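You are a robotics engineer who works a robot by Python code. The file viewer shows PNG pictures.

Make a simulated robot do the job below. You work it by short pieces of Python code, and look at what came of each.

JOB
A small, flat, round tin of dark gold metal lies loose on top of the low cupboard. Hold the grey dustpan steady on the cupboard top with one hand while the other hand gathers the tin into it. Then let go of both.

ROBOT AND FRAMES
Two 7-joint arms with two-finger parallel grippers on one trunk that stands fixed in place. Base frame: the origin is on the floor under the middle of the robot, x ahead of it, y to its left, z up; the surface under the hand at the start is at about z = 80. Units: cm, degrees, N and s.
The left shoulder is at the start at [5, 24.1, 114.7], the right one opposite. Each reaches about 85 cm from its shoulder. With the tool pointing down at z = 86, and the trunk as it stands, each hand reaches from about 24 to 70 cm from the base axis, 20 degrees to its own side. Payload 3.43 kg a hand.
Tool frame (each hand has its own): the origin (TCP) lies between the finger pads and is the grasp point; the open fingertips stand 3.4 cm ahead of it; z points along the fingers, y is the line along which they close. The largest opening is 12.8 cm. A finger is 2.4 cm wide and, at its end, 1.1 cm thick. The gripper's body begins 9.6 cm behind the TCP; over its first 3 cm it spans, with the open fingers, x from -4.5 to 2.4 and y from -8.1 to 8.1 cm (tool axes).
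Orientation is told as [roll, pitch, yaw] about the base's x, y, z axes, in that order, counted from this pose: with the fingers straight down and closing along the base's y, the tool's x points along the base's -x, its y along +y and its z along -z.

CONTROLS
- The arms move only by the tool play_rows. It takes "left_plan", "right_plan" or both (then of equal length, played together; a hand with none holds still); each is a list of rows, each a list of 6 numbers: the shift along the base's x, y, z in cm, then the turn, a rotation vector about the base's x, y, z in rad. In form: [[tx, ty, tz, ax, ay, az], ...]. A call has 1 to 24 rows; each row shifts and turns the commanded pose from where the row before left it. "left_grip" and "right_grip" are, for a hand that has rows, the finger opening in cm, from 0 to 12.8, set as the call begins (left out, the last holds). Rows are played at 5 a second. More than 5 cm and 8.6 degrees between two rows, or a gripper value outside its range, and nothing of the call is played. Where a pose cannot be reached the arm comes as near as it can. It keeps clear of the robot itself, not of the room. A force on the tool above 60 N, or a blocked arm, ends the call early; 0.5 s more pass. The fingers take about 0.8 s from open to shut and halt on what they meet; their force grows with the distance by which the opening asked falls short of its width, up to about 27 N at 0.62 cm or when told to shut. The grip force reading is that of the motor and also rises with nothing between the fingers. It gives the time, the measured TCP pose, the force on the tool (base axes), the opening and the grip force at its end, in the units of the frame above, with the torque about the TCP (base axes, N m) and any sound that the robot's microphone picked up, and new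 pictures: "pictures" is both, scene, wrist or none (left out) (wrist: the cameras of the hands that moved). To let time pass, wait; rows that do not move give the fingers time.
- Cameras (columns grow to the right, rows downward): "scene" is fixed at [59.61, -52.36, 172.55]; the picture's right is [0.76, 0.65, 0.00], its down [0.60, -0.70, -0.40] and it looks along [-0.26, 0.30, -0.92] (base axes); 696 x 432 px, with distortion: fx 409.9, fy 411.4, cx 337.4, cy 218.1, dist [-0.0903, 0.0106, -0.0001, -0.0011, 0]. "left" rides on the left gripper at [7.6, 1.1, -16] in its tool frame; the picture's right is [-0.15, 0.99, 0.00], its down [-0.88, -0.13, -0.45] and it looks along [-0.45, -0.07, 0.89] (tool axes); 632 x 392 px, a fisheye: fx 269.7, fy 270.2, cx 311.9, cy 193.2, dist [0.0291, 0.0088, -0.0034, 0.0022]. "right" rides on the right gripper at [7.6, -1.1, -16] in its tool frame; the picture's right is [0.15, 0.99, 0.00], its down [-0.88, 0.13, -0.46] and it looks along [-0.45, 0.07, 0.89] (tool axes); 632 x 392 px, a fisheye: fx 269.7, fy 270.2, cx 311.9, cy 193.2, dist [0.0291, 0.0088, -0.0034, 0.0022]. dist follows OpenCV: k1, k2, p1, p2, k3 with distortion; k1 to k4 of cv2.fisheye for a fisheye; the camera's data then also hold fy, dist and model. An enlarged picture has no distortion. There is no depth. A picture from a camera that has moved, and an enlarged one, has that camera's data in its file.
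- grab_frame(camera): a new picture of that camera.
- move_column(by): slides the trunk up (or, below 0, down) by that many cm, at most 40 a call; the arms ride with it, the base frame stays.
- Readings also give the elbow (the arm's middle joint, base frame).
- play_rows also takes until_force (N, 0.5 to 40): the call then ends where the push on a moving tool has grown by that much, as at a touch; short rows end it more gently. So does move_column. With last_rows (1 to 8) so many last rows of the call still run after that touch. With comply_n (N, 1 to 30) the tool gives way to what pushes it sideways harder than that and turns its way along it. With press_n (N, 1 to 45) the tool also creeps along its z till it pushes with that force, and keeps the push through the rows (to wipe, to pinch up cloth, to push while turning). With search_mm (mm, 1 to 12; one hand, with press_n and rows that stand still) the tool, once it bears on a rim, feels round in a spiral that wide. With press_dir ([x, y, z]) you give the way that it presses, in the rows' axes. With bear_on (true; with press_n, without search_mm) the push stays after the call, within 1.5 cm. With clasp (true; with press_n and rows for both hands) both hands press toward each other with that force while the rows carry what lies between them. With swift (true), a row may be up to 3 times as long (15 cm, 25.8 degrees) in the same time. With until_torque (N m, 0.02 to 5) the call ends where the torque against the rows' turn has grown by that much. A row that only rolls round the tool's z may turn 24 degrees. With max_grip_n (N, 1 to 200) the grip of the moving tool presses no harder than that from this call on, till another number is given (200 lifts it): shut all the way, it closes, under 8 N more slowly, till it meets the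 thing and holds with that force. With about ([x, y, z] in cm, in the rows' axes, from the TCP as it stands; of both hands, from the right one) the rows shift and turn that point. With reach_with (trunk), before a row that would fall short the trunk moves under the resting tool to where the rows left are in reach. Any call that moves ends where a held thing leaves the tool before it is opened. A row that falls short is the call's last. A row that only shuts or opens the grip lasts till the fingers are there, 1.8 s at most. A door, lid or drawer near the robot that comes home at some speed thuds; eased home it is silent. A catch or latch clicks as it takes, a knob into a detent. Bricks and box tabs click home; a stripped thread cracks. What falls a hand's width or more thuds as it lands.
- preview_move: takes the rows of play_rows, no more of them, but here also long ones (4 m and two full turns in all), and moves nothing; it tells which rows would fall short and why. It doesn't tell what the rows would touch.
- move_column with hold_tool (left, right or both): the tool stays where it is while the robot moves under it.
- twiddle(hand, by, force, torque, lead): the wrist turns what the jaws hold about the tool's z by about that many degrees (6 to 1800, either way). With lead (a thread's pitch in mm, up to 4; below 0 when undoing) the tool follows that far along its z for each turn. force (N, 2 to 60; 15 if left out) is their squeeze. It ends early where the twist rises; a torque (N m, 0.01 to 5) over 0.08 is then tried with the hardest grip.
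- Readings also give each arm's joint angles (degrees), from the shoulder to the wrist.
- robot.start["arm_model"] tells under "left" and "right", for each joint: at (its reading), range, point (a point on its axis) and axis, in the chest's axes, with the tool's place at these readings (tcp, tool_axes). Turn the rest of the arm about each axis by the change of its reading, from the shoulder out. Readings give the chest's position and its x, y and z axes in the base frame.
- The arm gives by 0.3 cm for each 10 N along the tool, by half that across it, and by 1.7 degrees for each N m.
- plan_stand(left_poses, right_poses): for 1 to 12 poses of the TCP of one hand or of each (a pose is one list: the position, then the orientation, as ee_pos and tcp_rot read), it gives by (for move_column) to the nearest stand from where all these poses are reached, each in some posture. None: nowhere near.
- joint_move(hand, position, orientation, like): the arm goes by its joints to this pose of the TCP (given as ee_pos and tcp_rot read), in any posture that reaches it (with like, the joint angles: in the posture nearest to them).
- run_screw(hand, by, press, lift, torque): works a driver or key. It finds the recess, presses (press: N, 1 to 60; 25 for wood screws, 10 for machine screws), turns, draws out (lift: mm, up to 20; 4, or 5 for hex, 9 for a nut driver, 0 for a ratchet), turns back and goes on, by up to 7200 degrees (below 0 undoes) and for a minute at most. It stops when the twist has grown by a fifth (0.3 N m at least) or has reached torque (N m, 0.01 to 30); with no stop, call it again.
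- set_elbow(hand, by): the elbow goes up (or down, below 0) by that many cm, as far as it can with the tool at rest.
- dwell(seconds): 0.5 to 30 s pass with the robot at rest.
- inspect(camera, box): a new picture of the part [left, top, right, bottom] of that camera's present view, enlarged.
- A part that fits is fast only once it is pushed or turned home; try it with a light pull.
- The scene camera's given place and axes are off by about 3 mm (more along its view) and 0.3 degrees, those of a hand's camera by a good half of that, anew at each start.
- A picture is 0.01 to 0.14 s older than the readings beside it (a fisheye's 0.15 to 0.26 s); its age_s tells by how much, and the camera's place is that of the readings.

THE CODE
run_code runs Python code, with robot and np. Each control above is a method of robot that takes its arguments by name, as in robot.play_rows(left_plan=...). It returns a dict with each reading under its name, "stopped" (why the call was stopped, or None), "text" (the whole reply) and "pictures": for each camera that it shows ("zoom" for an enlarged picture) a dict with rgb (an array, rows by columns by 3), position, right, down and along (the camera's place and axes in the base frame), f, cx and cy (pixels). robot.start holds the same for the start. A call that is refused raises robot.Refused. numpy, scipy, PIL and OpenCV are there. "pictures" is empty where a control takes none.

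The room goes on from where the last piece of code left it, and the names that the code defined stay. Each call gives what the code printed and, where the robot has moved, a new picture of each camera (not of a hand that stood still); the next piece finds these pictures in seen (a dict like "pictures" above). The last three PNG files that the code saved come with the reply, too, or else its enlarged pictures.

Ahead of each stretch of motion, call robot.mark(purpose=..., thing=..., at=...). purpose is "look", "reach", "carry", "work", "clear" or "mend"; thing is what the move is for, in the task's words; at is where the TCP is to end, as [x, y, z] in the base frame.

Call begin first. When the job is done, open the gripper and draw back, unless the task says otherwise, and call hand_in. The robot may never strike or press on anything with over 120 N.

Request:
begin()

```text
The code runs in /workdir/runs/start0.
clock: 0.0
left_ee_pos: [30.5, -1.12, 116.92]
left_tcp_rot: [-0.1, 0.0, 0.2]
left_force: [0.2, 0.3, 0.7]
left_torque: [0.02, 0.0, -0.03]
left_opening: 12.78
left_grip_force: 0.1
left_joint angles: [125.4, 10.9, -78.6, 95.0, -52.8, 102.5, -87.9]
left_elbow: [29.8, 28.05, 132.58]
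right_ee_pos: [33.28, -51.23, 118.42]
right_tcp_rot: [0.0, -0.1, 0.0]
right_force: [-0.2, 0.4, -0.1]
right_torque: [-0.02, 0.0, 0.0]
right_opening: 12.8
right_grip_force: 0.2
right_joint angles: [128.1, -6.8, 82.6, 85.0, 52.3, 103.1, 94.7]
right_elbow: [29.52, -22.35, 134.2]
trunk travel left (down, up): [-31.8, 8.3]
chest position: [-0.03, -0.02, 114.7]
chest axes: [[1.0, 0.0002, 0.0], [-0.0002, 1.0, 0.0], [0.0, 0.0, 1.0]]
at 0 s; pictures: scene, right, left
```

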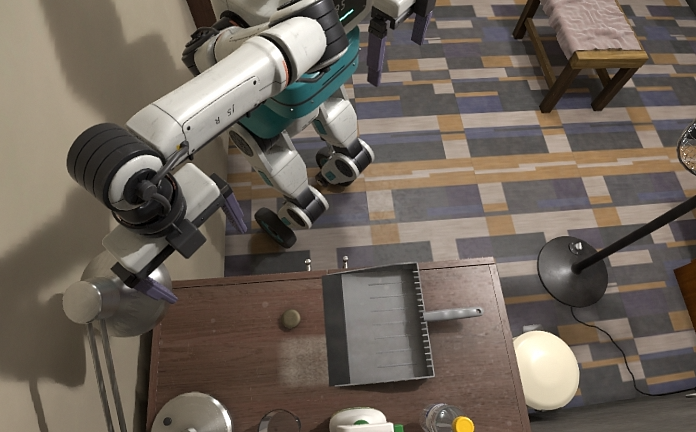

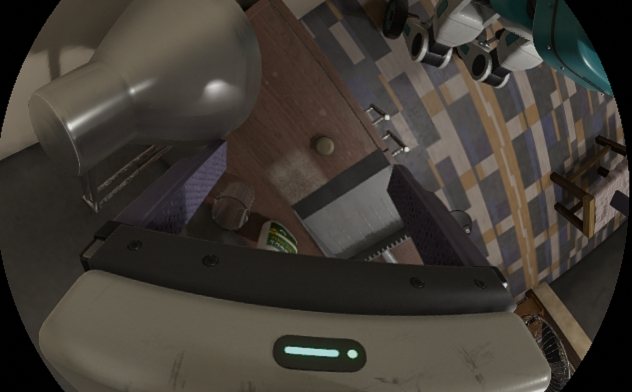

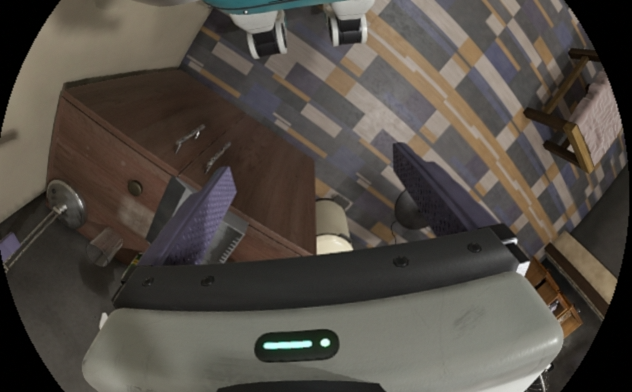

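```python
print(robot.start.keys())
for k,v in robot.start['pictures'].items():
    print(k,{a:b for a,b in v.items() if a!='rgb'})
print(robot.start['arm_model'])
z1=robot.inspect(camera='scene',box=[250,230,520,420])
print({a:b for a,b in z1['pictures']['zoom'].items() if a!='rgb'}, z1['pictures']['zoom']['rgb'].shape)
z2=robot.inspect(camera='right',box=[200,80,460,280])
z3=robot.inspect(camera='left',box=[30,110,290,300])
```

```text
dict_keys(['stopped', 'text', 'clock', 'left_ee_pos', 'left_tcp_rot', 'left_force', 'left_torque', 'left_opening', 'left_grip_force', 'left_joint angles', 'left_elbow', 'right_ee_pos', 'right_tcp_rot', 'right_force', 'right_torque', 'right_opening', 'right_grip_force', 'right_joint angles', 'right_elbow', 'trunk travel left (down, up)', 'chest position', 'chest axes', 'pictures', 'arm_model'])
scene {'position': array([ 59.61, -52.36, 172.55]), 'right': array([0.7602, 0.6497, 0.    ]), 'down': array([ 0.5957, -0.697 , -0.3991]), 'along': array([-0.2593,  0.3034, -0.9169]), 'f': 409.9, 'cx': 337.4, 'cy': 218.1, 'fy': 411.4, 'dist': array([-0.0903,  0.0106, -0.0001, -0.0011,  0.    ]), 'model': 'radial', 'age_s': 0.04}
right {'position': array([ 25.6 , -52.4 , 134.23]), 'right': array([-1.464e-01,  9.892e-01, -5.000e-04]), 'down': array([0.8807, 0.1306, 0.4553]), 'along': array([ 0.4505,  0.0661, -0.8904]), 'f': 269.7, 'cx': 311.9, 'cy': 193.2, 'fy': 270.2, 'dist': array([ 0.0291,  0.0088, -0.0034,  0.0022]), 'model': 'fisheye', 'age_s': 0.232}
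left {'position': array([ 22.93,  -0.  , 132.84]), 'right': array([0.1425, 0.9898, 0.    ]), 'down': array([ 0.8815, -0.1268,  0.4549]), 'along': array([ 0.4502, -0.0648, -0.8906]), 'f': 269.7, 'cx': 311.9, 'cy': 193.2, 'fy': 270.2, 'dist': array([ 0.0291,  0.0088, -0.0034,  0.0022]), 'model': 'fisheye', 'age_s': 0.183}
{'left': {'at': [125.37, 10.88, -78.65, 94.95, -52.8, 102.46, -87.89], 'range': [[-66.0, 170.0], [-23.0, 147.0], [-147.0, 147.0], [2.0, 144.0], [-164.0, 164.0], [-115.0, 115.0], [-172.0, 172.0]], 'point': [[5.0, 17.68, 0.0], [5.0, 24.12, 0.0], [12.45, 25.87, 5.29], [29.9, 28.04, 18.16], [31.19, 18.88, 21.43], [30.53, -1.02, 25.86], [30.52, -1.03, 20.36]], 'axis': [[0.0, -1.0, 0.0], [-0.5789, 0.0, 0.8154], [-0.8007, -0.1887, -0.5685], [0.5979, -0.1933, -0.7779], [0.0324, 0.9755, -0.2175], [0.9994, -0.0333, -0.0007], [0.0008, 0.0018, 1.0]], 'slides': [False, False, False, False, False, False, False], 'tcp': [30.51, -1.06, 2.26], 'tool_axes': [[-1.0, -0.0034, 0.0008], [-0.0034, 1.0, -0.0018], [-0.0008, -0.0018, -1.0]]}, 'right': {'at': [128.09, -6.79, 82.58, 85.01, 52.34, 103.08, 94.72], 'range': [[-66.0, 170.0], [-23.0, 147.0], [-147.0, 147.0], [2.0, 144.0], [-164.0, 164.0], [-115.0, 115.0], [-172.0, 172.0]], 'point': [[5.0, -17.67, 0.0], [5.0, -24.11, 0.0], [12.27, -23.01, 5.7], [29.25, -22.42, 19.34], [31.58, -31.33, 22.71], [33.22, -51.13, 27.33], [33.22, -51.13, 21.83]], 'axis': [[0.0, -1.0, 0.0], [0.617, 0.0, -0.787], [0.7815, 0.1183, 0.6126], [0.6238, -0.1283, -0.771], [0.0805, -0.9706, 0.2266], [0.9966, 0.0827, 0.0001], [0.0001, -0.0004, -1.0]], 'slides': [False, False, False, False, False, False, False], 'tcp': [33.22, -51.14, 3.73], 'tool_axes': [[-1.0, -0.0004, -0.0001], [-0.0004, 1.0, -0.0004], [0.0001, -0.0004, -1.0]]}}
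{'position': array([ 59.61, -52.36, 172.55]), 'right': array([0.7602, 0.6497, 0.    ]), 'down': array([ 0.5957, -0.697 , -0.3991]), 'along': array([-0.2593,  0.3034, -0.9169]), 'f': 898.3, 'cx': 237.0, 'cy': -26.1, 'age_s': 0.04} (434, 696, 3)
at 0 s; pictures: 002_zoom.png, 003_zoom.png, 004_zoom.png
```

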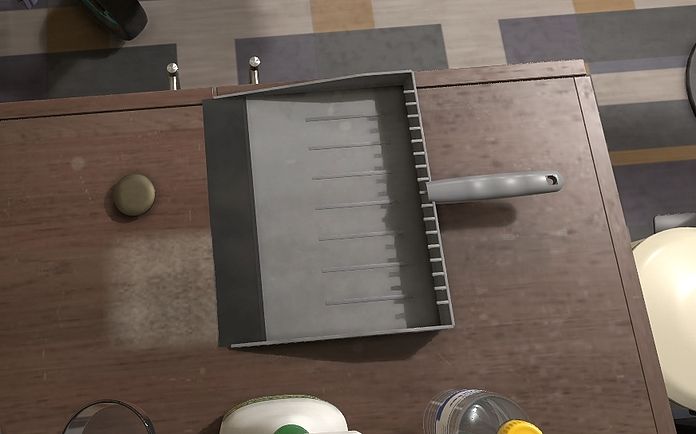

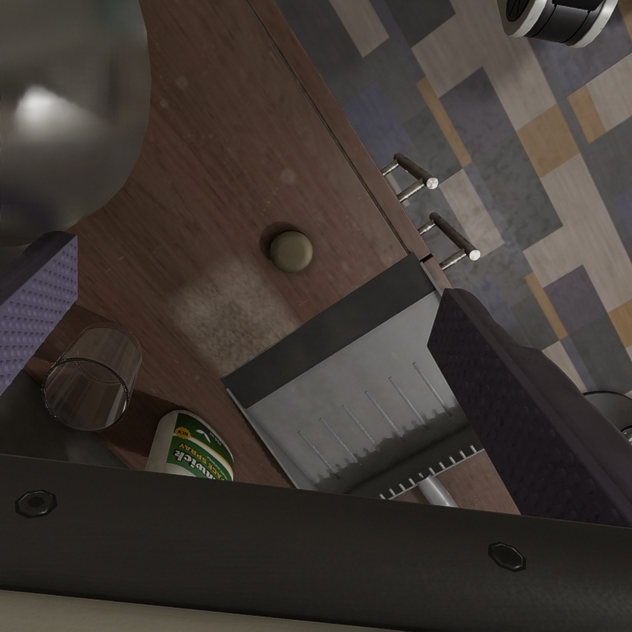

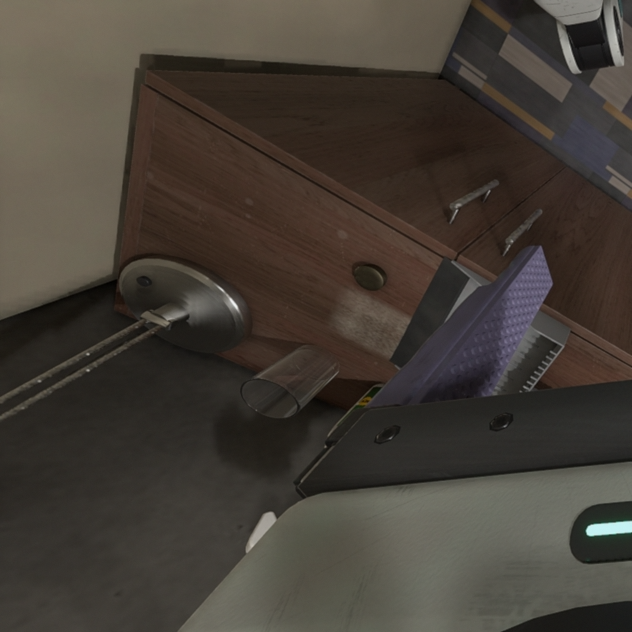

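```python
import cv2
from PIL import Image
def ray(p,u,v):
    f=p['f'];fy=p.get('fy',f)
    K=np.array([[f,0,p['cx']],[0,fy,p['cy']],[0,0,1.]])
    pt=np.array([[[u,v]]],float)
    if 'dist' in p and p.get('model')=='fisheye':
        x,y=cv2.fisheye.undistortPoints(pt,K,np.array(p['dist'],float))[0,0]
    elif 'dist' in p:
        x,y=cv2.undistortPoints(pt,K,np.array(p['dist'],float))[0,0]
    else:
        x,y=(u-p['cx'])/f,(v-p['cy'])/fy
    d=x*np.array(p['right'])+y*np.array(p['down'])+np.array(p['along'])
    return np.array(p['position'],float),d/np.linalg.norm(d)
def onz(p,u,v,z):
    o,d=ray(p,u,v);return o+d*(z-o[2])/d[2]
def tri(*obs):
    A=np.zeros((3,3));b=np.zeros(3);R=[]
    for p,u,v in obs:
        o,d=ray(p,u,v);M=np.eye(3)-np.outer(d,d);A+=M;b+=M@o;R.append((o,M))
    x=np.linalg.solve(A,b)
    return x.round(2),[round(float(np.linalg.norm(M@(x-o))),2) for o,M in R]
def proj(p,X):
    X=np.atleast_2d(np.array(X,float))-np.array(p['position'])
    c=np.stack([X@p['right'],X@p['down'],X@p['along']],1)
    f=p['f'];fy=p.get('fy',f)
    K=np.array([[f,0,p['cx']],[0,fy,p['cy']],[0,0,1.]])
    if p.get('model')=='fisheye':
        return cv2.fisheye.projectPoints(c[None],np.zeros(3),np.zeros(3),K,np.array(p['dist'],float))[0][0]
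    return cv2.projectPoints(c,np.zeros(3),np.zeros(3),K,np.array(p.get('dist',np.zeros(5)),float))[0][:,0]
S1=z1['pictures']['zoom'];R1=z2['pictures']['zoom'];L1=z3['pictures']['zoom']
S0=robot.start['pictures']['scene'];R0=robot.start['pictures']['right'];L0=robot.start['pictures']['left']
print('tin',tri((S1,134,194),(R1,292,251),(L1,369,277)))
print('lip corner near',tri((S1,203,99),(R1,413,253),(L1,444,257)))
print('lip corner far',tri((S1,219,347),(R1,222,380),(L1,391,360)))
print('knob1',tri((S1,172,68),(R1,432,183)))
print('knob2',tri((S1,254,62),(R1,474,254)))
def zoom(cam,box):
    return robot.inspect(camera=cam,box=box)['pictures']['zoom']
S2=zoom('scene',[390,270,506,342])
S3=zoom('scene',[260,280,376,352])
R2=zoom('right',[290,110,396,216])
```

```text
tin (array([ 41.56, -47.23,  80.68]), [0.16, 0.18, 0.13])
lip corner near (array([ 40.24, -35.28,  79.99]), [0.26, 0.28, 0.18])
lip corner far (array([ 57.44, -52.33,  79.48]), [0.17, 0.17, 0.16])
knob1 (array([ 34.08, -33.91,  75.15]), [0.18, 0.18])
knob2 (array([ 40.65, -27.3 ,  74.96]), [0.2, 0.2])
at 0 s; pictures: 005_zoom.png, 006_zoom.png, 007_zoom.png
```

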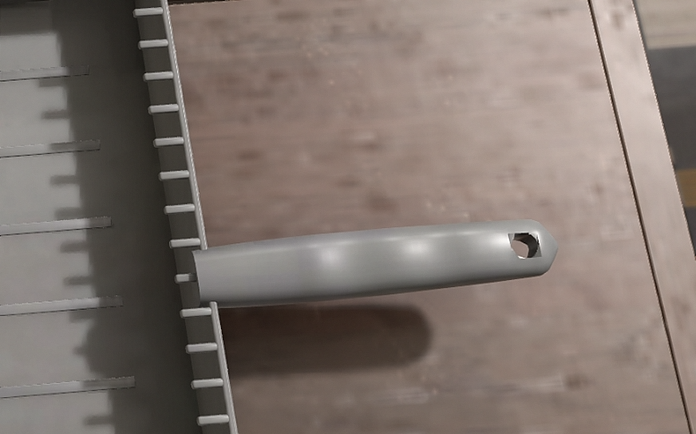

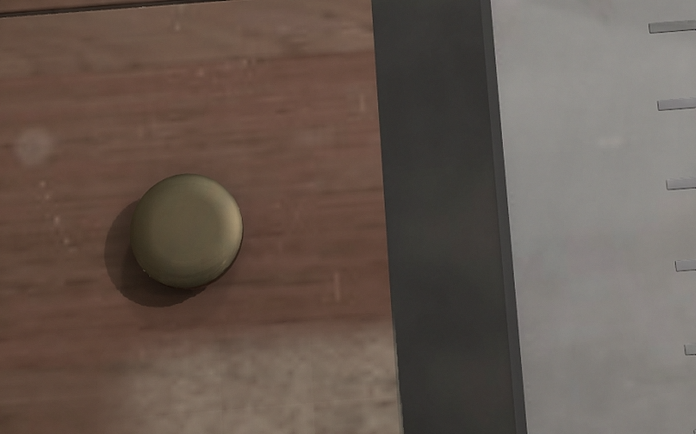

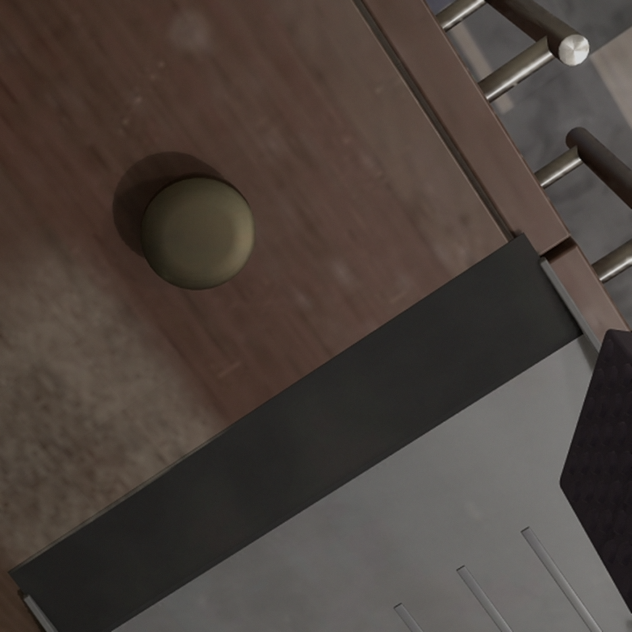

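```python
print('handle root',tri((S1,428,192),(R1,427,479)))
for z in (80,82,84,85,86,88):
    print(z,'root',onz(S2,197,276,z).round(1),'end',onz(S2,559,246,z).round(1),'hole',onz(S2,525,244,z).round(1),'back near',onz(S1,414,71,z).round(1),'back far',onz(S1,454,326,z).round(1))
print('floor back', onz(S1,402,88,80).round(1),onz(S1,438,325,80).round(1))
print('tin',tri((S3,187,230),(R2,198,233)))
print([onz(S3,*q,80.7).round(2) for q in ((132,232),(242,228),(188,174),(186,288))])
print([onz(R2,*q,80.7).round(2) for q in ((142,232),(254,232),(198,177),(198,289))])
print('cupboard', [onz(S0,*q,79.8).round(1) for q in ((163,281),(494,258),(530,431),(145,431))])
S4=zoom('scene',[40,200,300,432])
S5=zoom('scene',[240,340,500,432])
R3=zoom('right',[10,0,280,240])
```

```text
handle root (array([ 63.68, -28.74,  84.67]), [0.01, 0.01])
80 root [ 63.8 -27.5  80. ] end [ 73.8 -17.5  80. ] hole [ 72.8 -18.3  80. ] back near [ 55.3 -18.   80. ] back far [ 73.2 -36.2  80. ]
82 root [ 63.7 -28.1  82. ] end [ 73.5 -18.2  82. ] hole [ 72.5 -19.   82. ] back near [ 55.4 -18.8  82. ] back far [ 72.9 -36.6  82. ]
84 root [ 63.6 -28.6  84. ] end [ 73.2 -19.   84. ] hole [ 72.2 -19.8  84. ] back near [ 55.4 -19.5  84. ] back far [ 72.6 -36.9  84. ]
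85 root [ 63.6 -28.9  85. ] end [ 73.  -19.4  85. ] hole [ 72.1 -20.1  85. ] back near [ 55.5 -19.9  85. ] back far [ 72.5 -37.1  85. ]
86 root [ 63.6 -29.1  86. ] end [ 72.9 -19.8  86. ] hole [ 71.9 -20.5  86. ] back near [ 55.5 -20.3  86. ] back far [ 72.3 -37.3  86. ]
88 root [ 63.5 -29.7  88. ] end [ 72.6 -20.5  88. ] hole [ 71.6 -21.2  88. ] back near [ 55.6 -21.   88. ] back far [ 72.  -37.6  88. ]
floor back [ 55.4 -20.4  80. ] [ 72.  -37.1  80. ]
tin (array([ 41.57, -47.3 ,  80.81]), [0.19, 0.19])
[array([ 40.02, -48.49,  80.7 ]), array([ 43.04, -45.71,  80.7 ]), array([ 40.14, -45.56,  80.7 ]), array([ 42.94, -48.67,  80.7 ])]
[array([ 41.87, -49.49,  80.7 ]), array([ 41.28, -45.48,  80.7 ]), array([ 39.58, -47.83,  80.7 ]), array([ 43.71, -47.12,  80.7 ])]
cupboard [array([ 12.7, -60.5,  79.8]), array([68.8, -5.1, 79.8]), array([ 95.6, -32.3,  79.8]), array([ 34.3, -84.5,  79.8])]
at 0 s; pictures: 008_zoom.png, 009_zoom.png, 010_zoom.png
```

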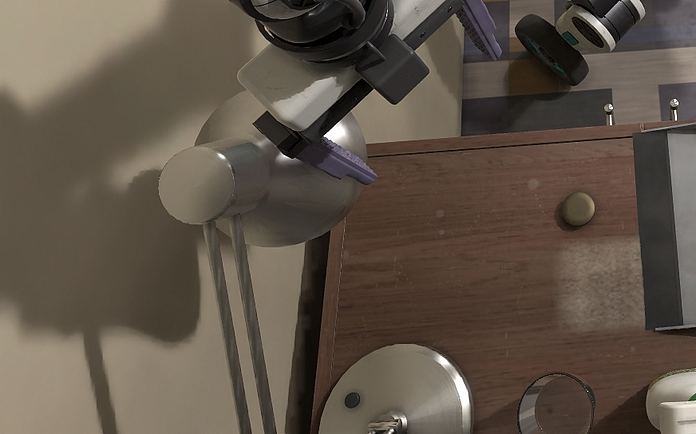

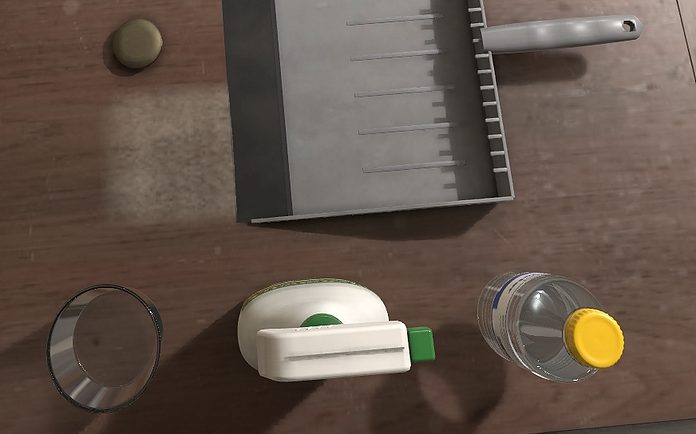

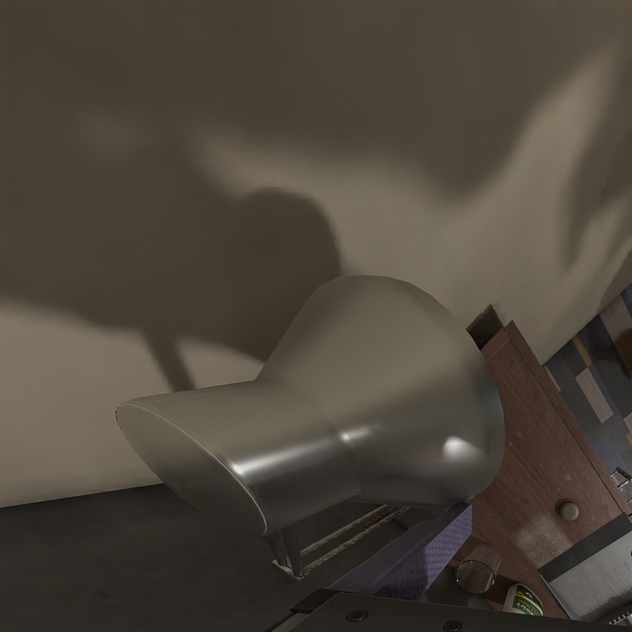

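```python
print('lamp top',tri((S4,195,186),(R0,53,132)))
print('lamp cone',tri((S4,283,165),(R0,190,70)))
for z in (105,110,115,120):
    print(z,[onz(S4,*q,z).round(1) for q in ((367,160),(280,247),(340,222))],[onz(R0,*q,z).round(1) for q in ((262,70),(240,128),(235,8))])
print('glass top',tri((S5,104,348),(R1,86,393),(L1,270,398)))
print('glass bottom',onz(S5,120,338,80).round(1))
print('spray', onz(S5,315,315,88).round(1), onz(S5,335,352,104).round(1),onz(S5,435,345,104).round(1))
print('bottle', onz(S5,515,315,80).round(1), onz(S5,595,338,100).round(1))
u=np.array([0.7071,0.7071,0]);w=np.array([0.7071,-0.7071,0])
for pose in ([68.5,-23.6,85.5,0,0,45],[68.5,-23.6,85.5,0,0,-135],[67,-25,85.5,0,0,45],[67,-25,85.5,0,0,-135]):
    r=robot.plan_stand(left_poses=[pose]);print(pose,r['text'])
```

```text
lamp top (array([ 29.23, -65.4 , 124.05]), [0.09, 0.09])
lamp cone (array([ 26.76, -62.22, 113.16]), [0.22, 0.22])
105 [array([ 27.8, -58.3, 105. ]), array([ 28. , -68.7, 105. ]), array([ 30.4, -63.7, 105. ])] [array([ 26.8, -57.5, 105. ]), array([ 33.5, -59.4, 105. ]), array([ 20.4, -61.2, 105. ])]
110 [array([ 30.2, -57.8, 110. ]), array([ 30.3, -67.5, 110. ]), array([ 32.6, -62.9, 110. ])] [array([ 26.6, -56.7, 110. ]), array([ 32.1, -58.2, 110. ]), array([ 21.3, -59.7, 110. ])]
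115 [array([ 32.5, -57.4, 115. ]), array([ 32.7, -66.3, 115. ]), array([ 34.7, -62. , 115. ])] [array([ 26.4, -55.8, 115. ]), array([ 30.8, -57. , 115. ]), array([ 22.2, -58.2, 115. ])]
120 [array([ 34.9, -57. , 120. ]), array([ 35. , -65.1, 120. ]), array([ 36.9, -61.2, 120. ])] [array([ 26.2, -54.9, 120. ]), array([ 29.4, -55.8, 120. ]), array([ 23.1, -56.7, 120. ])]
glass top (array([ 55.71, -64.73,  88.44]), [0.18, 0.23, 0.13])
glass bottom [ 55.8 -64.5  80. ]
spray [ 65.7 -53.3  88. ] [ 66.7 -53.8 104. ] [ 70.8 -49.8 104. ]
bottle [ 78.2 -43.2  80. ] [ 78.6 -43.  100. ]
[68.5, -23.6, 85.5, 0, 0, 45] by: None
[68.5, -23.6, 85.5, 0, 0, -135] by: None
[67, -25, 85.5, 0, 0, 45] by: None
[67, -25, 85.5, 0, 0, -135] by: None
at 0 s; pictures: scene
```

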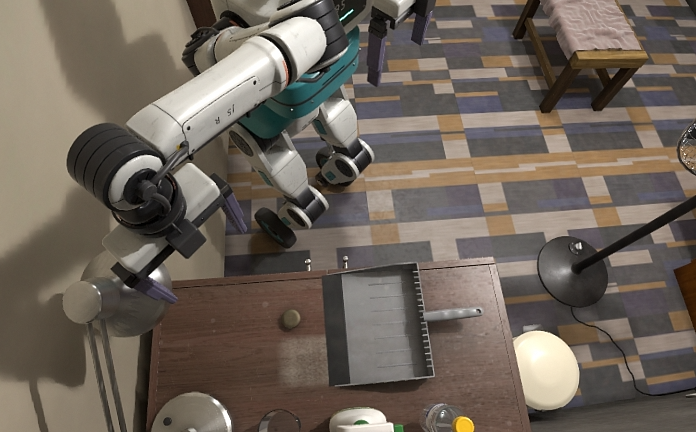

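```python
from scipy.spatial.transform import Rotation as Rot
from scipy.optimize import least_squares
B=np.diag([-1.,1,-1])
def rpy2R(r): return Rot.from_euler('xyz',r,degrees=True).as_matrix()@B
def R2rpy(R): return Rot.from_matrix(R@B).as_euler('xyz',degrees=True)
def mk(z,y):
    z=np.array(z,float);z/=np.linalg.norm(z);y=np.array(y,float);y=y-z*(y@z);y/=np.linalg.norm(y)
    return np.stack([np.cross(y,z),y,z],1)
ez=np.array([0,0,1.])
H=np.array([68.0,-24.4,85.0])
for th in (30,40,45,50,55,60,70):
  for lean in (0,15):
    for sg in (1,-1):
        t=np.radians(th);d=w*np.sin(t)-ez*np.cos(t);y=-sg*(w*np.cos(t)+ez*np.sin(t))
        d=d*np.cos(np.radians(lean))+u*np.sin(np.radians(lean))
        R=mk(d,y);p=H-1.5*d
        r=robot.plan_stand(left_poses=[list(p)+list(R2rpy(R))])
        print(th,lean,sg,R2rpy(R).round(0),r['text'])
R4=zoom('right',[130,0,290,160])
S6=zoom('scene',[55,240,195,345])
```

```text
30 0 1 [-30.   0.  45.] by: None
30 0 -1 [  30.    0. -135.] by: None
30 15 1 [-31. -13.  53.] by: None
30 15 -1 [  31.   13. -127.] by: None
40 0 1 [-40.   0.  45.] by: None
40 0 -1 [  40.    0. -135.] by: None
40 15 1 [-41. -11.  55.] by: None
40 15 -1 [  41.   11. -125.] by: None
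45 0 1 [-45.   0.  45.] by: None
45 0 -1 [  45.    0. -135.] by: None
45 15 1 [-46. -11.  56.] by: None
45 15 -1 [  46.   11. -124.] by: None
50 0 1 [-50.   0.  45.] by: None
50 0 -1 [  50.    0. -135.] by: None
50 15 1 [-51. -10.  57.] by: None
50 15 -1 [  51.   10. -123.] by: None
55 0 1 [-55.   0.  45.] by: None
55 0 -1 [  55.    0. -135.] by: None
55 15 1 [-56.  -9.  57.] by: None
55 15 -1 [  56.    9. -123.] by: None
60 0 1 [-60.   0.  45.] by: None
60 0 -1 [  60.    0. -135.] by: None
60 15 1 [-61.  -7.  58.] by: None
60 15 -1 [  61.    7. -122.] by: None
70 0 1 [-70.   0.  45.] by: -20.0
70 0 -1 [  70.    0. -135.] by: -20.0
70 15 1 [-71.  -5.  59.] by: -20.0
70 15 -1 [  71.    5. -121.] by: -20.0
at 0 s; pictures: scene, 044_zoom.png, 045_zoom.png
```

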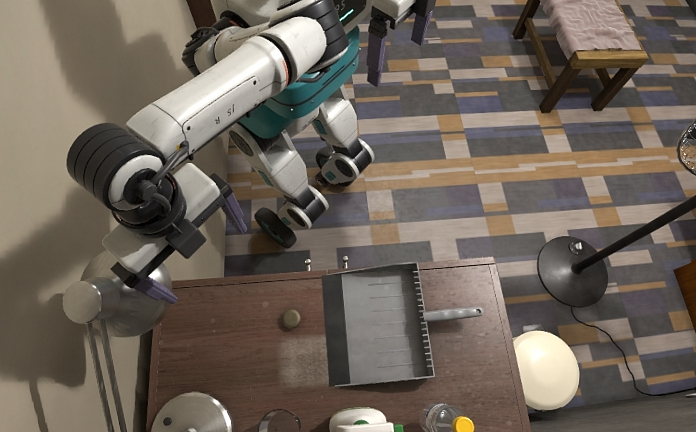

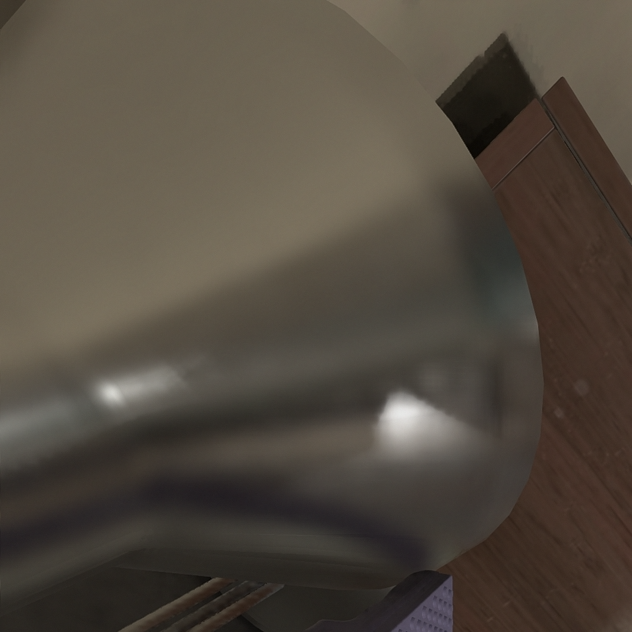

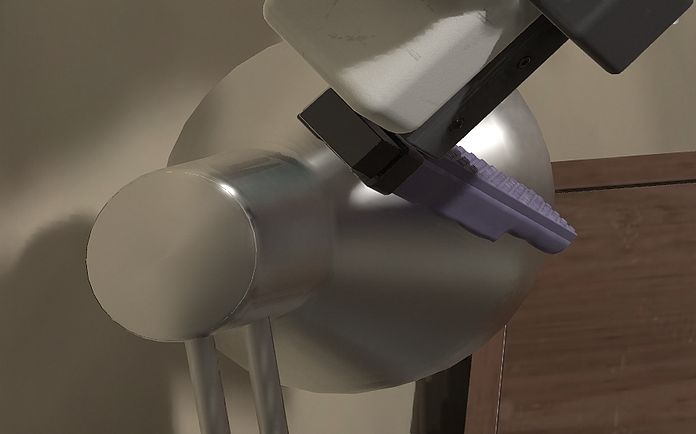

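```python
obs=[(S6,q) for q in [(168,160),(185,120),(225,78),(278,45),(530,110),(550,160),(549,260),(520,310),(470,355),(410,383),(340,393),(285,385)]]+[(R4,q) for q in [(340,3),(400,55),(437,98),(490,180),(520,250),(540,325),(543,400),(525,480),(490,530),(445,568)]]
rays=[ray(p,*q) for p,q in obs]
top=np.array([29.23,-65.4,124.05])
def res(x):
    c=x[:3];n=top-c;n/=np.linalg.norm(n);out=[]
    for o,d in rays:
        P=o+d*((c-o)@n)/(d@n);out.append(np.linalg.norm(P-c)-x[3])
    return out
s=least_squares(res,[26,-62,111,7]);print(s.x,np.abs(s.fun).max());LC=s.x[:3];LR=s.x[3];LN=(top-LC)/np.linalg.norm(top-LC);print(LN)
AM=robot.start['arm_model']
def fk(hand,q,chest=(0,0,114.7)):
    m=AM[hand];R=np.eye(3);t=np.zeros(3);pts=[]
    for i in range(7):
        p=np.array(m['point'][i]);a=np.array(m['axis'][i]);a=a/np.linalg.norm(a)
        pts.append(R@p+t+chest)
        Ri=Rot.from_rotvec(a*np.radians(q[i]-m['at'][i])).as_matrix()
        t=R@(p-Ri@p)+t;R=R@Ri
    return R@np.array(m['tcp'])+t+chest,R@np.array(m['tool_axes']).T,np.array(pts)
for qq in (2,10,20,30,40):
    q=list(AM['left']['at']);q[3]=qq
    p,R,pts=fk('left',q);print(qq,np.linalg.norm(pts[5]-pts[1]))
for th in (60,65,70,75,80,85,90):
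  for s_ in (-1.5,0):
   for off in (0,1.5):
        t=np.radians(th);d=w*np.sin(t)-ez*np.cos(t);y=-(w*np.cos(t)+ez*np.sin(t))
        R=mk(d,y);p=H+s_*u-off*d
        r=robot.plan_stand(left_poses=[list(p)+list(R2rpy(R))])
        print(th,s_,off,R2rpy(R).round(0),r['text'])
```

```text
[ 26.39804085 -62.53327644 113.23635521   7.03128453] 0.3598799257564691
[ 0.24540244 -0.24841494  0.93705265]
2 61.06603243765398
10 61.121969172577536
20 60.77335489267243
30 59.962345075504565
40 58.69511722128636
60 -1.5 0 [-60.   0.  45.] by: None
60 -1.5 1.5 [-60.   0.  45.] by: -20.0
60 0 0 [-60.   0.  45.] by: None
60 0 1.5 [-60.   0.  45.] by: None
65 -1.5 0 [-65.   0.  45.] by: None
65 -1.5 1.5 [-65.   0.  45.] by: -20.0
65 0 0 [-65.   0.  45.] by: None
65 0 1.5 [-65.   0.  45.] by: -20.0
70 -1.5 0 [-70.   0.  45.] by: -20.0
70 -1.5 1.5 [-70.   0.  45.] by: -20.0
70 0 0 [-70.   0.  45.] by: -20.0
70 0 1.5 [-70.   0.  45.] by: -20.0
75 -1.5 0 [-75.   0.  45.] by: -20.0
75 -1.5 1.5 [-75.   0.  45.] by: -20.0
75 0 0 [-75.   0.  45.] by: -20.0
75 0 1.5 [-75.   0.  45.] by: -20.0
80 -1.5 0 [-80.   0.  45.] by: -20.0
80 -1.5 1.5 [-80.   0.  45.] by: -20.0
80 0 0 [-80.   0.  45.] by: -20.0
80 0 1.5 [-80.   0.  45.] by: -20.0
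85 -1.5 0 [-85.   0.  45.] by: -20.0
85 -1.5 1.5 [-85.   0.  45.] by: -20.0
85 0 0 [-85.   0.  45.] by: -20.0
85 0 1.5 [-85.   0.  45.] by: -20.0
90 -1.5 0 [-90.   0.  45.] by: -30.0
90 -1.5 1.5 [-90.   0.  45.] by: -30.0
90 0 0 [-90.   0.  45.] by: -30.0
90 0 1.5 [-90.   0.  45.] by: -30.0
at 0 s; pictures: scene
```

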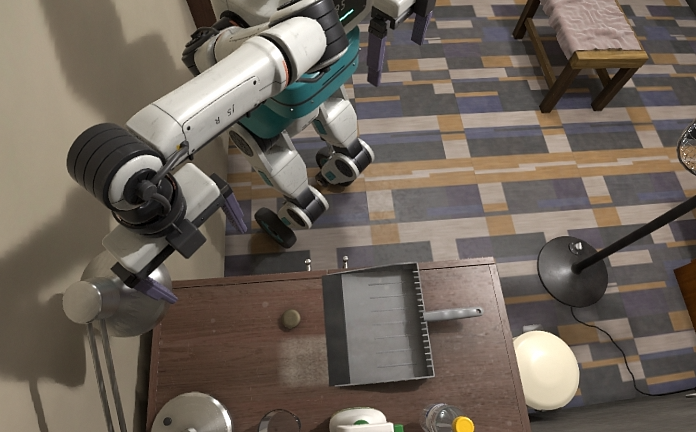

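```python
def P(a,b,z): return a*u+b*w+z*ez
def UW(p): p=np.array(p);return np.array([p@u,p@w,p[2]]).round(2)
print('lip',UW(onz(S1,203,99,79.8)),UW(onz(S1,219,347,79.8)),UW(onz(R2,523,233,79.8)),UW(onz(R2,9,573,79.8)))
print('back top',UW(onz(S1,414,71,84.5)),UW(onz(S1,454,326,84.5)),UW(onz(S2,168,5,84.5)),UW(onz(S2,235,430,84.5)),'teeth',UW(onz(S2,135,11,84.5)),UW(onz(S2,197,422,84.5)))
print('back floor',UW(onz(S1,402,88,80)),UW(onz(S1,438,325,80)))
from scipy.interpolate import PchipInterpolator
from scipy.spatial.transform import Slerp
state=robot.start
def cur(hand): return np.array(state[hand+'_ee_pos'],float),rpy2R(state[hand+'_tcp_rot'])
def path(hand,pts,Rend,n,rot_span=(0,1),ease=True):
    p0,R0_=cur(hand);pts=np.array([p0]+list(pts))
    L=np.r_[0,np.cumsum(np.linalg.norm(np.diff(pts,axis=0),axis=1))];L/=L[-1]
    f=PchipInterpolator(L,pts);t=np.linspace(0,1,n+1)
    s=(0.5*t+0.5*(3*t**2-2*t**3)) if ease else t
    X=f(s)
    rv=Rot.from_matrix((Rend if Rend is not None else R0_)@R0_.T).as_rotvec()
    k=np.clip((s-rot_span[0])/(rot_span[1]-rot_span[0]),0,1)
    return [list(map(float,np.r_[X[i+1]-X[i],rv*(k[i+1]-k[i])])) for i in range(n)],X
dL=(w-ez)/np.sqrt(2);RL=mk(dL,u);G=P(24.6,58.5,84.5)
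RR=mk(-ez,-w);print(R2rpy(RL),R2rpy(RR))
lp,XL=path('left',[P(23.5,40,104),G-9*dL],RL,16)
rp,XR=path('right',[P(-4,60,116.5),P(-1.5,61.5,106),P(-2,62.3,98),P(-4.5,62.6,90.5)],RR,16,rot_span=(0.15,0.95))
print(np.array([UW(x) for x in XR]))
print(np.linalg.norm(np.array(lp)[:,:3],axis=1).max(),np.linalg.norm(np.array(rp)[:,:3],axis=1).max())
print(robot.preview_move(left_plan=lp+[list(4.5*dL)+[0,0,0]]*2+[[0]*6],right_plan=rp+[list(P(-4,0,-4))+[0,0,0],[0,0,-2.7,0,0,0],list(P(19,2,0))+[0,0,0]])['text'])
```

```text
lip [ 3.55 53.08 79.8 ] [ 3.54 77.48 79.8 ] [ 3.24 53.51 79.8 ] [ 3.24 77.74 79.8 ]
back top [25.29 53.16 84.5 ] [25.14 77.47 84.5 ] [25.23 55.07 84.5 ] [25.14 70.78 84.5 ] teeth [23.93 55.21 84.5 ] [23.84 70.41 84.5 ]
back floor [24.75 53.59 80.  ] [24.64 77.18 80.  ]
[  0.         -44.99972526 -45.        ] [ 0.  0. 45.]
[[-12.69  59.76 118.42]
 [-10.98  59.72 118.36]
 [ -8.9   59.67 118.14]
 [ -6.73  59.65 117.71]
 [ -4.84  59.77 117.05]
 [ -3.71  60.15 116.14]
 [ -2.85  60.63 114.17]
 [ -2.13  61.07 111.27]
 [ -1.65  61.39 108.04]
 [ -1.48  61.54 105.15]
 [ -1.58  61.77 102.42]
 [ -1.8   62.08  99.79]
 [ -2.09  62.36  97.37]
 [ -2.6   62.51  95.2 ]
 [ -3.26  62.57  93.31]
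 [ -3.93  62.59  91.73]
 [ -4.5   62.6   90.5 ]]
3.083474998060242 3.2805171927546923
every row is in reach
at 0 s; pictures: scene
```

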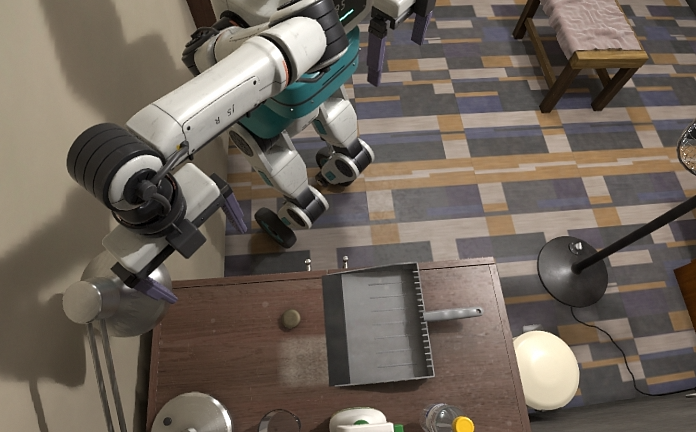

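```python
robot.mark(purpose='reach',thing='grey dustpan',at=[float(x) for x in G])
lp,XL=path('left',[P(23.5,40,104),G-9*dL],RL,13)
state=robot.play_rows(left_plan=lp,left_grip=5.0)
print(state['text']);print(UW(state['left_ee_pos']))
L2=zoom('left',[220,90,420,290])
L3=zoom('left',[20,60,300,300])
```

```text
clock: 3.0
left_ee_pos: [54.21, -19.4, 90.84]
left_tcp_rot: [0.0, -45.0, -45.1]
left_force: [-0.6, 0.2, 0.3]
left_torque: [-0.01, 0.01, -0.02]
left_opening: 4.96
left_grip_force: 0.1
left_joint angles: [92.3, -2.8, -105.8, 78.9, -122.3, 42.3, -123.4]
left_elbow: [35.85, 20.77, 115.17]
right_ee_pos: [33.3, -51.22, 118.42]
right_tcp_rot: [0.0, -0.1, 0.0]
right_force: [0.1, -0.4, -0.2]
right_torque: [0.0, -0.01, -0.02]
right_opening: 12.8
right_grip_force: 0.1
right_joint angles: [128.1, -6.8, 82.5, 84.9, 52.3, 103.2, 94.8]
right_elbow: [29.33, -22.35, 133.98]
left joints allow a turn about the tool's z of: [70.0, -230.0]
trunk travel left (down, up): [-31.8, 8.3]
chest position: [0.06, 0.0, 114.73]
chest axes: [[1.0, 0.0, -0.0001], [0.0, 1.0, -0.0001], [0.0001, 0.0001, 1.0]]
[24.61 52.05 90.84]
at 3 s; pictures: scene, left, 079_zoom.png, 080_zoom.png
```

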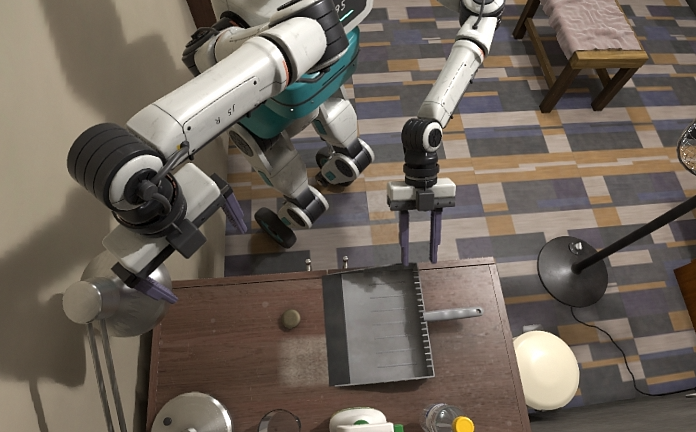

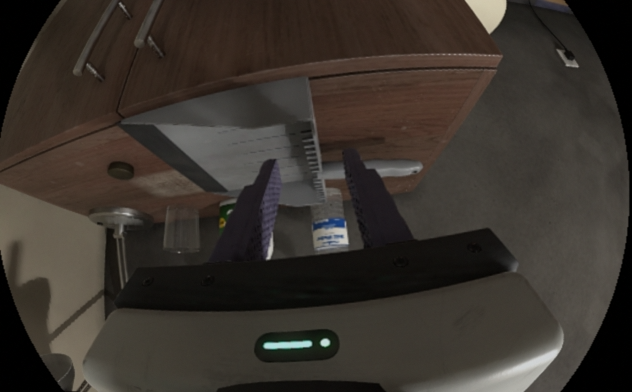

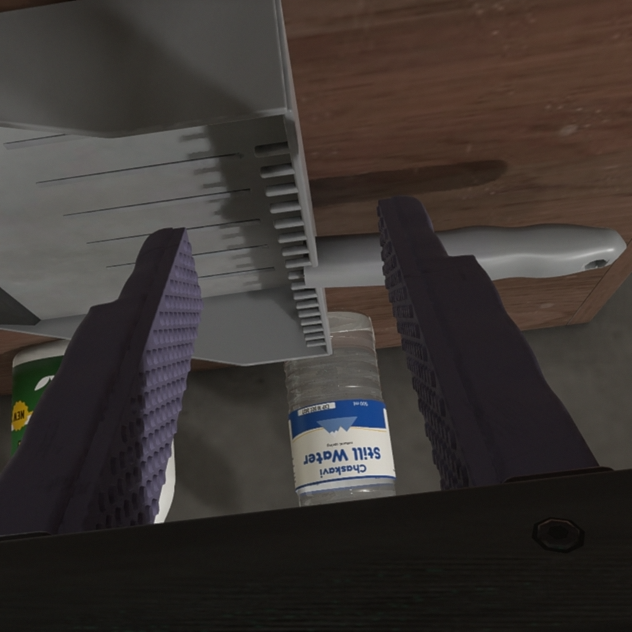

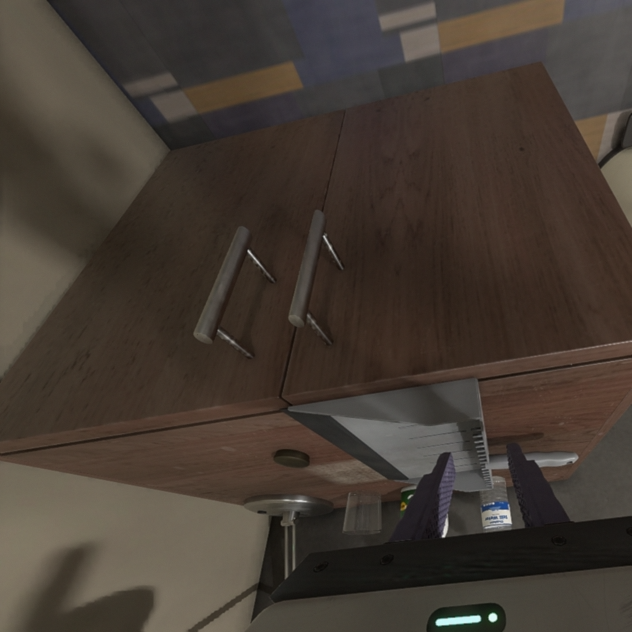

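```python
def T(*o):
    x,e=tri(*o);return UW(x),e
print('near top corner',T((L2,297,108),(S1,414,71)))
print('far top corner',T((L2,331,354),(S1,454,326)))
print('handle end',T((L2,626,245),(S2,559,246)))
print('first tooth tip',T((L2,256,151),(S1,404,92)))
print('lip corner',T((L3,287,408),(S1,203,99),(R2,523,233)))
L4=zoom('left',[85,135,155,205])
L5=zoom('left',[105,95,185,165])
L6=zoom('left',[260,60,360,160])
```

```text
near top corner (array([25.24, 53.29, 84.94]), [0.05, 0.05])
far top corner (array([24.97, 77.48, 85.02]), [0.05, 0.05])
handle end (array([37.61, 65.46, 85.47]), [0.15, 0.15])
first tooth tip (array([23.89, 55.35, 84.81]), [0.01, 0.01])
lip corner (array([ 3.68, 53.54, 79.62]), [0.67, 0.5, 0.34])
at 3 s; pictures: 082_zoom.png, 083_zoom.png, 084_zoom.png
```

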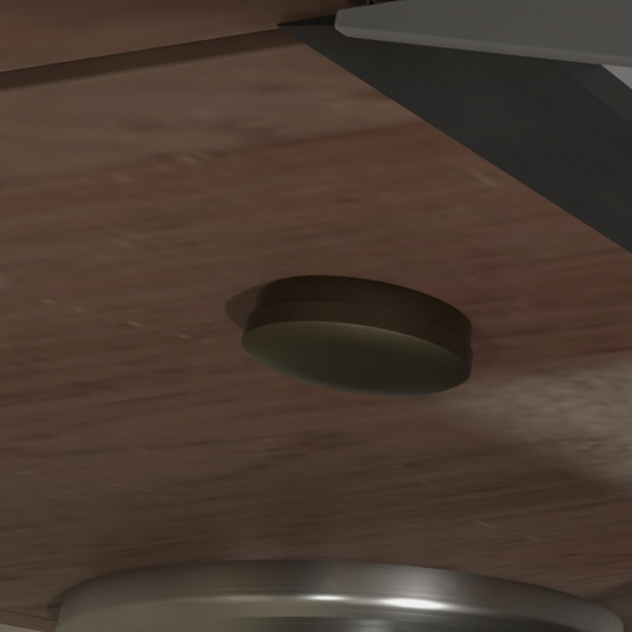

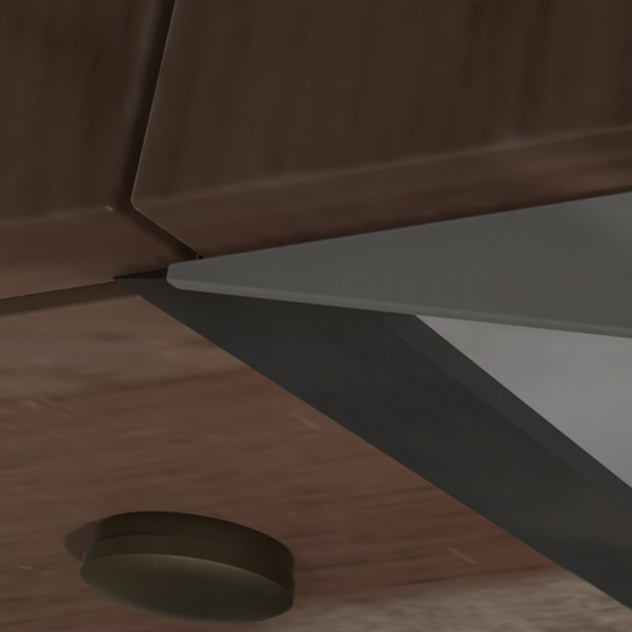

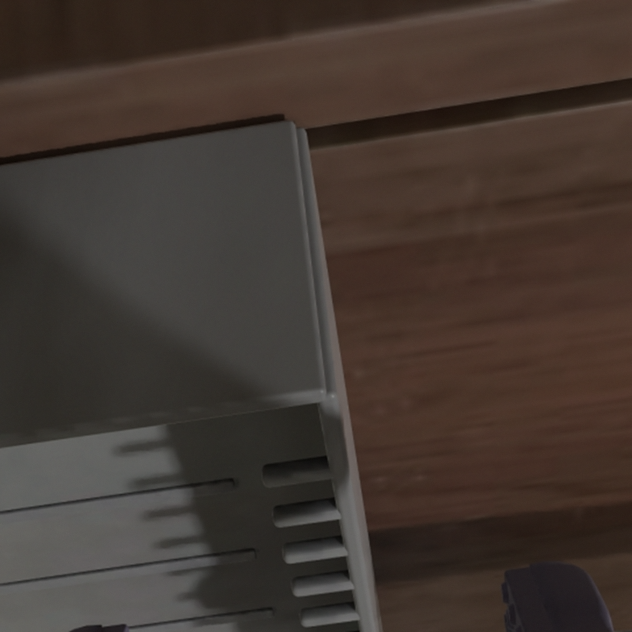

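```python
print('lip corner',T((L5,113,277),(S1,203,99),(R2,523,233)))
print('tin top',T((L4,357,357),(S3,187,230),(R2,198,233)))
def onw(p,a,b,wv):
    o,d=ray(p,a,b);return UW(o+d*(wv-o@w)/(d@w))
print('lip',onw(L5,113,277,53.4),'side bottom back',onw(L6,288,116,53.4),onw(L6,305,128,53.3),'top',onw(L6,340,397,53.3),onw(L5,170,265,53.3))
def onu(p,a,b,uv):
    o,d=ray(p,a,b);return UW(o+d*(uv-o@u)/(d@u))
print('ridge u',UW(onz(S3,498,217,80.3)),UW(onz(S3,509,217,80.2)),UW(onz(S3,386,217,80)))
print([onu(L5,500,408,x) for x in (6.6,6.8,7.0)],[onu(L5,520,398,x) for x in (7.1,7.3,7.5)],[onu(L5,400,462,x) for x in (3.3,3.5)])
# tin's side nearest the left camera
c=P(-4.0,62.8,0);o=np.array(L4['position']);n=(o-c);n[2]=0;n/=np.linalg.norm(n)
for q in ((365,278),(360,326)):
    o,d=ray(L4,*q);print(UW(o+d*((c+2.05*n-o)@n)/(d@n)))
```

```text
lip corner (array([ 3.46, 53.43, 79.92]), [0.25, 0.31, 0.27])
tin top (array([-4.02, 62.92, 81.08]), [0.19, 0.21, 0.24])
lip [ 3.9  53.4  80.15] side bottom back [24.94 53.4  80.12] [25.17 53.3  80.48] top [25.21 53.3  85.04] [ 5.11 53.3  80.18]
ridge u [ 7.67 63.03 80.3 ] [ 8.08 63.04 80.2 ] [ 3.47 62.65 80.  ]
[array([ 6.6 , 59.83, 79.56]), array([ 6.8 , 59.58, 79.74]), array([ 7.  , 59.32, 79.92])] [array([ 7.1 , 59.78, 79.41]), array([ 7.3 , 59.52, 79.6 ]), array([ 7.5 , 59.26, 79.79])] [array([ 3.3 , 60.98, 79.8 ]), array([ 3.5 , 60.76, 79.96])]
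[-2.39 61.52 80.04]
[-2.35 61.57 81.21]
at 3 s; pictures: none, as the robot has not moved
```

```python
G=P(24.62,58.3,84.7)
robot.mark(purpose='reach',thing='grey dustpan',at=[float(x) for x in G])
lp,XL=path('left',[G],RL,6)
state=robot.play_rows(left_plan=lp,left_grip=3.2)
print(state['stopped'],UW(state['left_ee_pos']),state['left_force'],state['left_opening'])
if not state['stopped'] and np.linalg.norm(state['left_force'])<3:
    state=robot.play_rows(left_plan=[[0]*6],left_grip=0,max_grip_n=14)
    print(state['text'])
L2=zoom('left',[220,90,420,290])
S7=zoom('scene',[250,230,520,420])
```

```text
None [24.77 58.2  84.66] [-0.3, 1.1, 0.1] 3.16
clock: 7.1
left_ee_pos: [58.65, -23.65, 84.67]
left_tcp_rot: [0.0, -45.0, -44.9]
left_force: [-0.2, -0.1, -0.3]
left_mean force: [-0.03, 0.2, 0.13]
left_torque: [-0.14, -0.15, 0.07]
left_opening: 0.28
left_grip_force: 14.1
left_joint angles: [82.4, -16.0, -108.3, 51.0, -114.8, 33.7, -138.6]
left_elbow: [33.67, 14.04, 110.1]
right_ee_pos: [33.28, -51.23, 118.42]
right_tcp_rot: [0.0, -0.1, 0.0]
right_force: [0.2, -0.1, 0.2]
right_mean force: [-0.02, 0.07, 0.09]
right_torque: [0.0, 0.0, -0.01]
right_opening: 12.8
right_grip_force: 0.1
right_joint angles: [128.1, -6.8, 82.5, 84.9, 52.3, 103.2, 94.8]
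right_elbow: [29.33, -22.35, 133.98]
left joints allow a turn about the tool's z of: [30.0, -160.0]
trunk travel left (down, up): [-31.8, 8.3]
chest position: [0.05, -0.01, 114.73]
chest axes: [[1.0, 0.0, 0.0], [0.0, 1.0, 0.0], [0.0, 0.0, 1.0]]
at 7 s; pictures: scene, left, 087_zoom.png, 088_zoom.png
```

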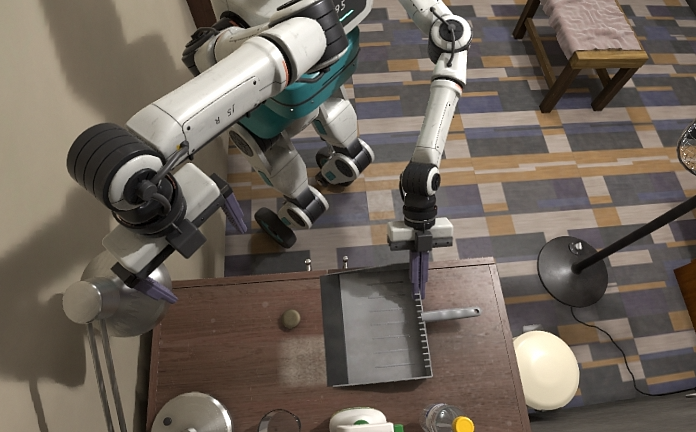

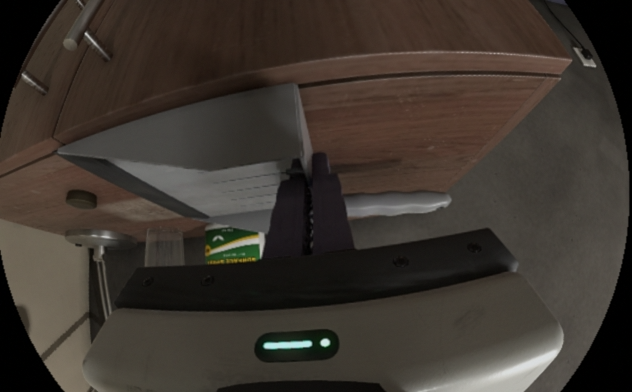

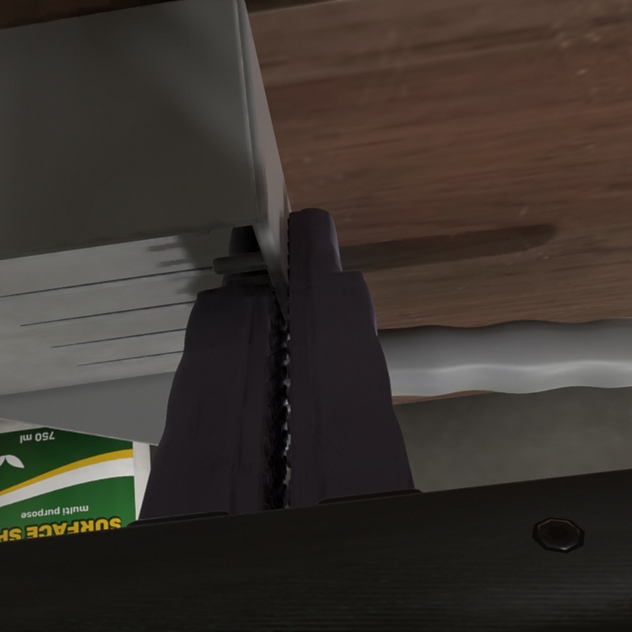

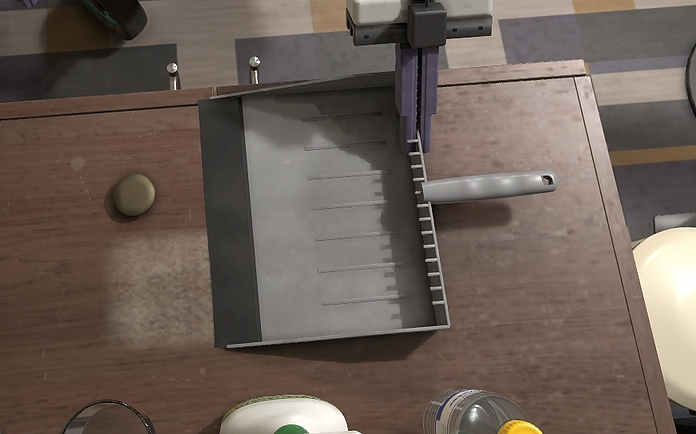

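```python
L5=zoom('left',[50,130,150,225])
L6=zoom('left',[140,160,240,250])
print('lip',UW(onz(S7,199,99,80.05)),UW(onz(S7,215,347,80.05)),'before',UW(onz(S1,203,99,80.05)),UW(onz(S1,219,347,80.05)))
print(proj(L5,onz(S7,199,99,80.05)),proj(L6,onz(S7,215,347,80.05)))
```

```text
lip [ 3.13 53.12 80.05] [ 3.16 77.45 80.05] before [ 3.55 53.15 80.05] [ 3.54 77.48 80.05]
[[  0.71642904 195.35619151]] [[315.72593829 377.64298839]]
at 7 s; pictures: 090_zoom.png, 091_zoom.png
```

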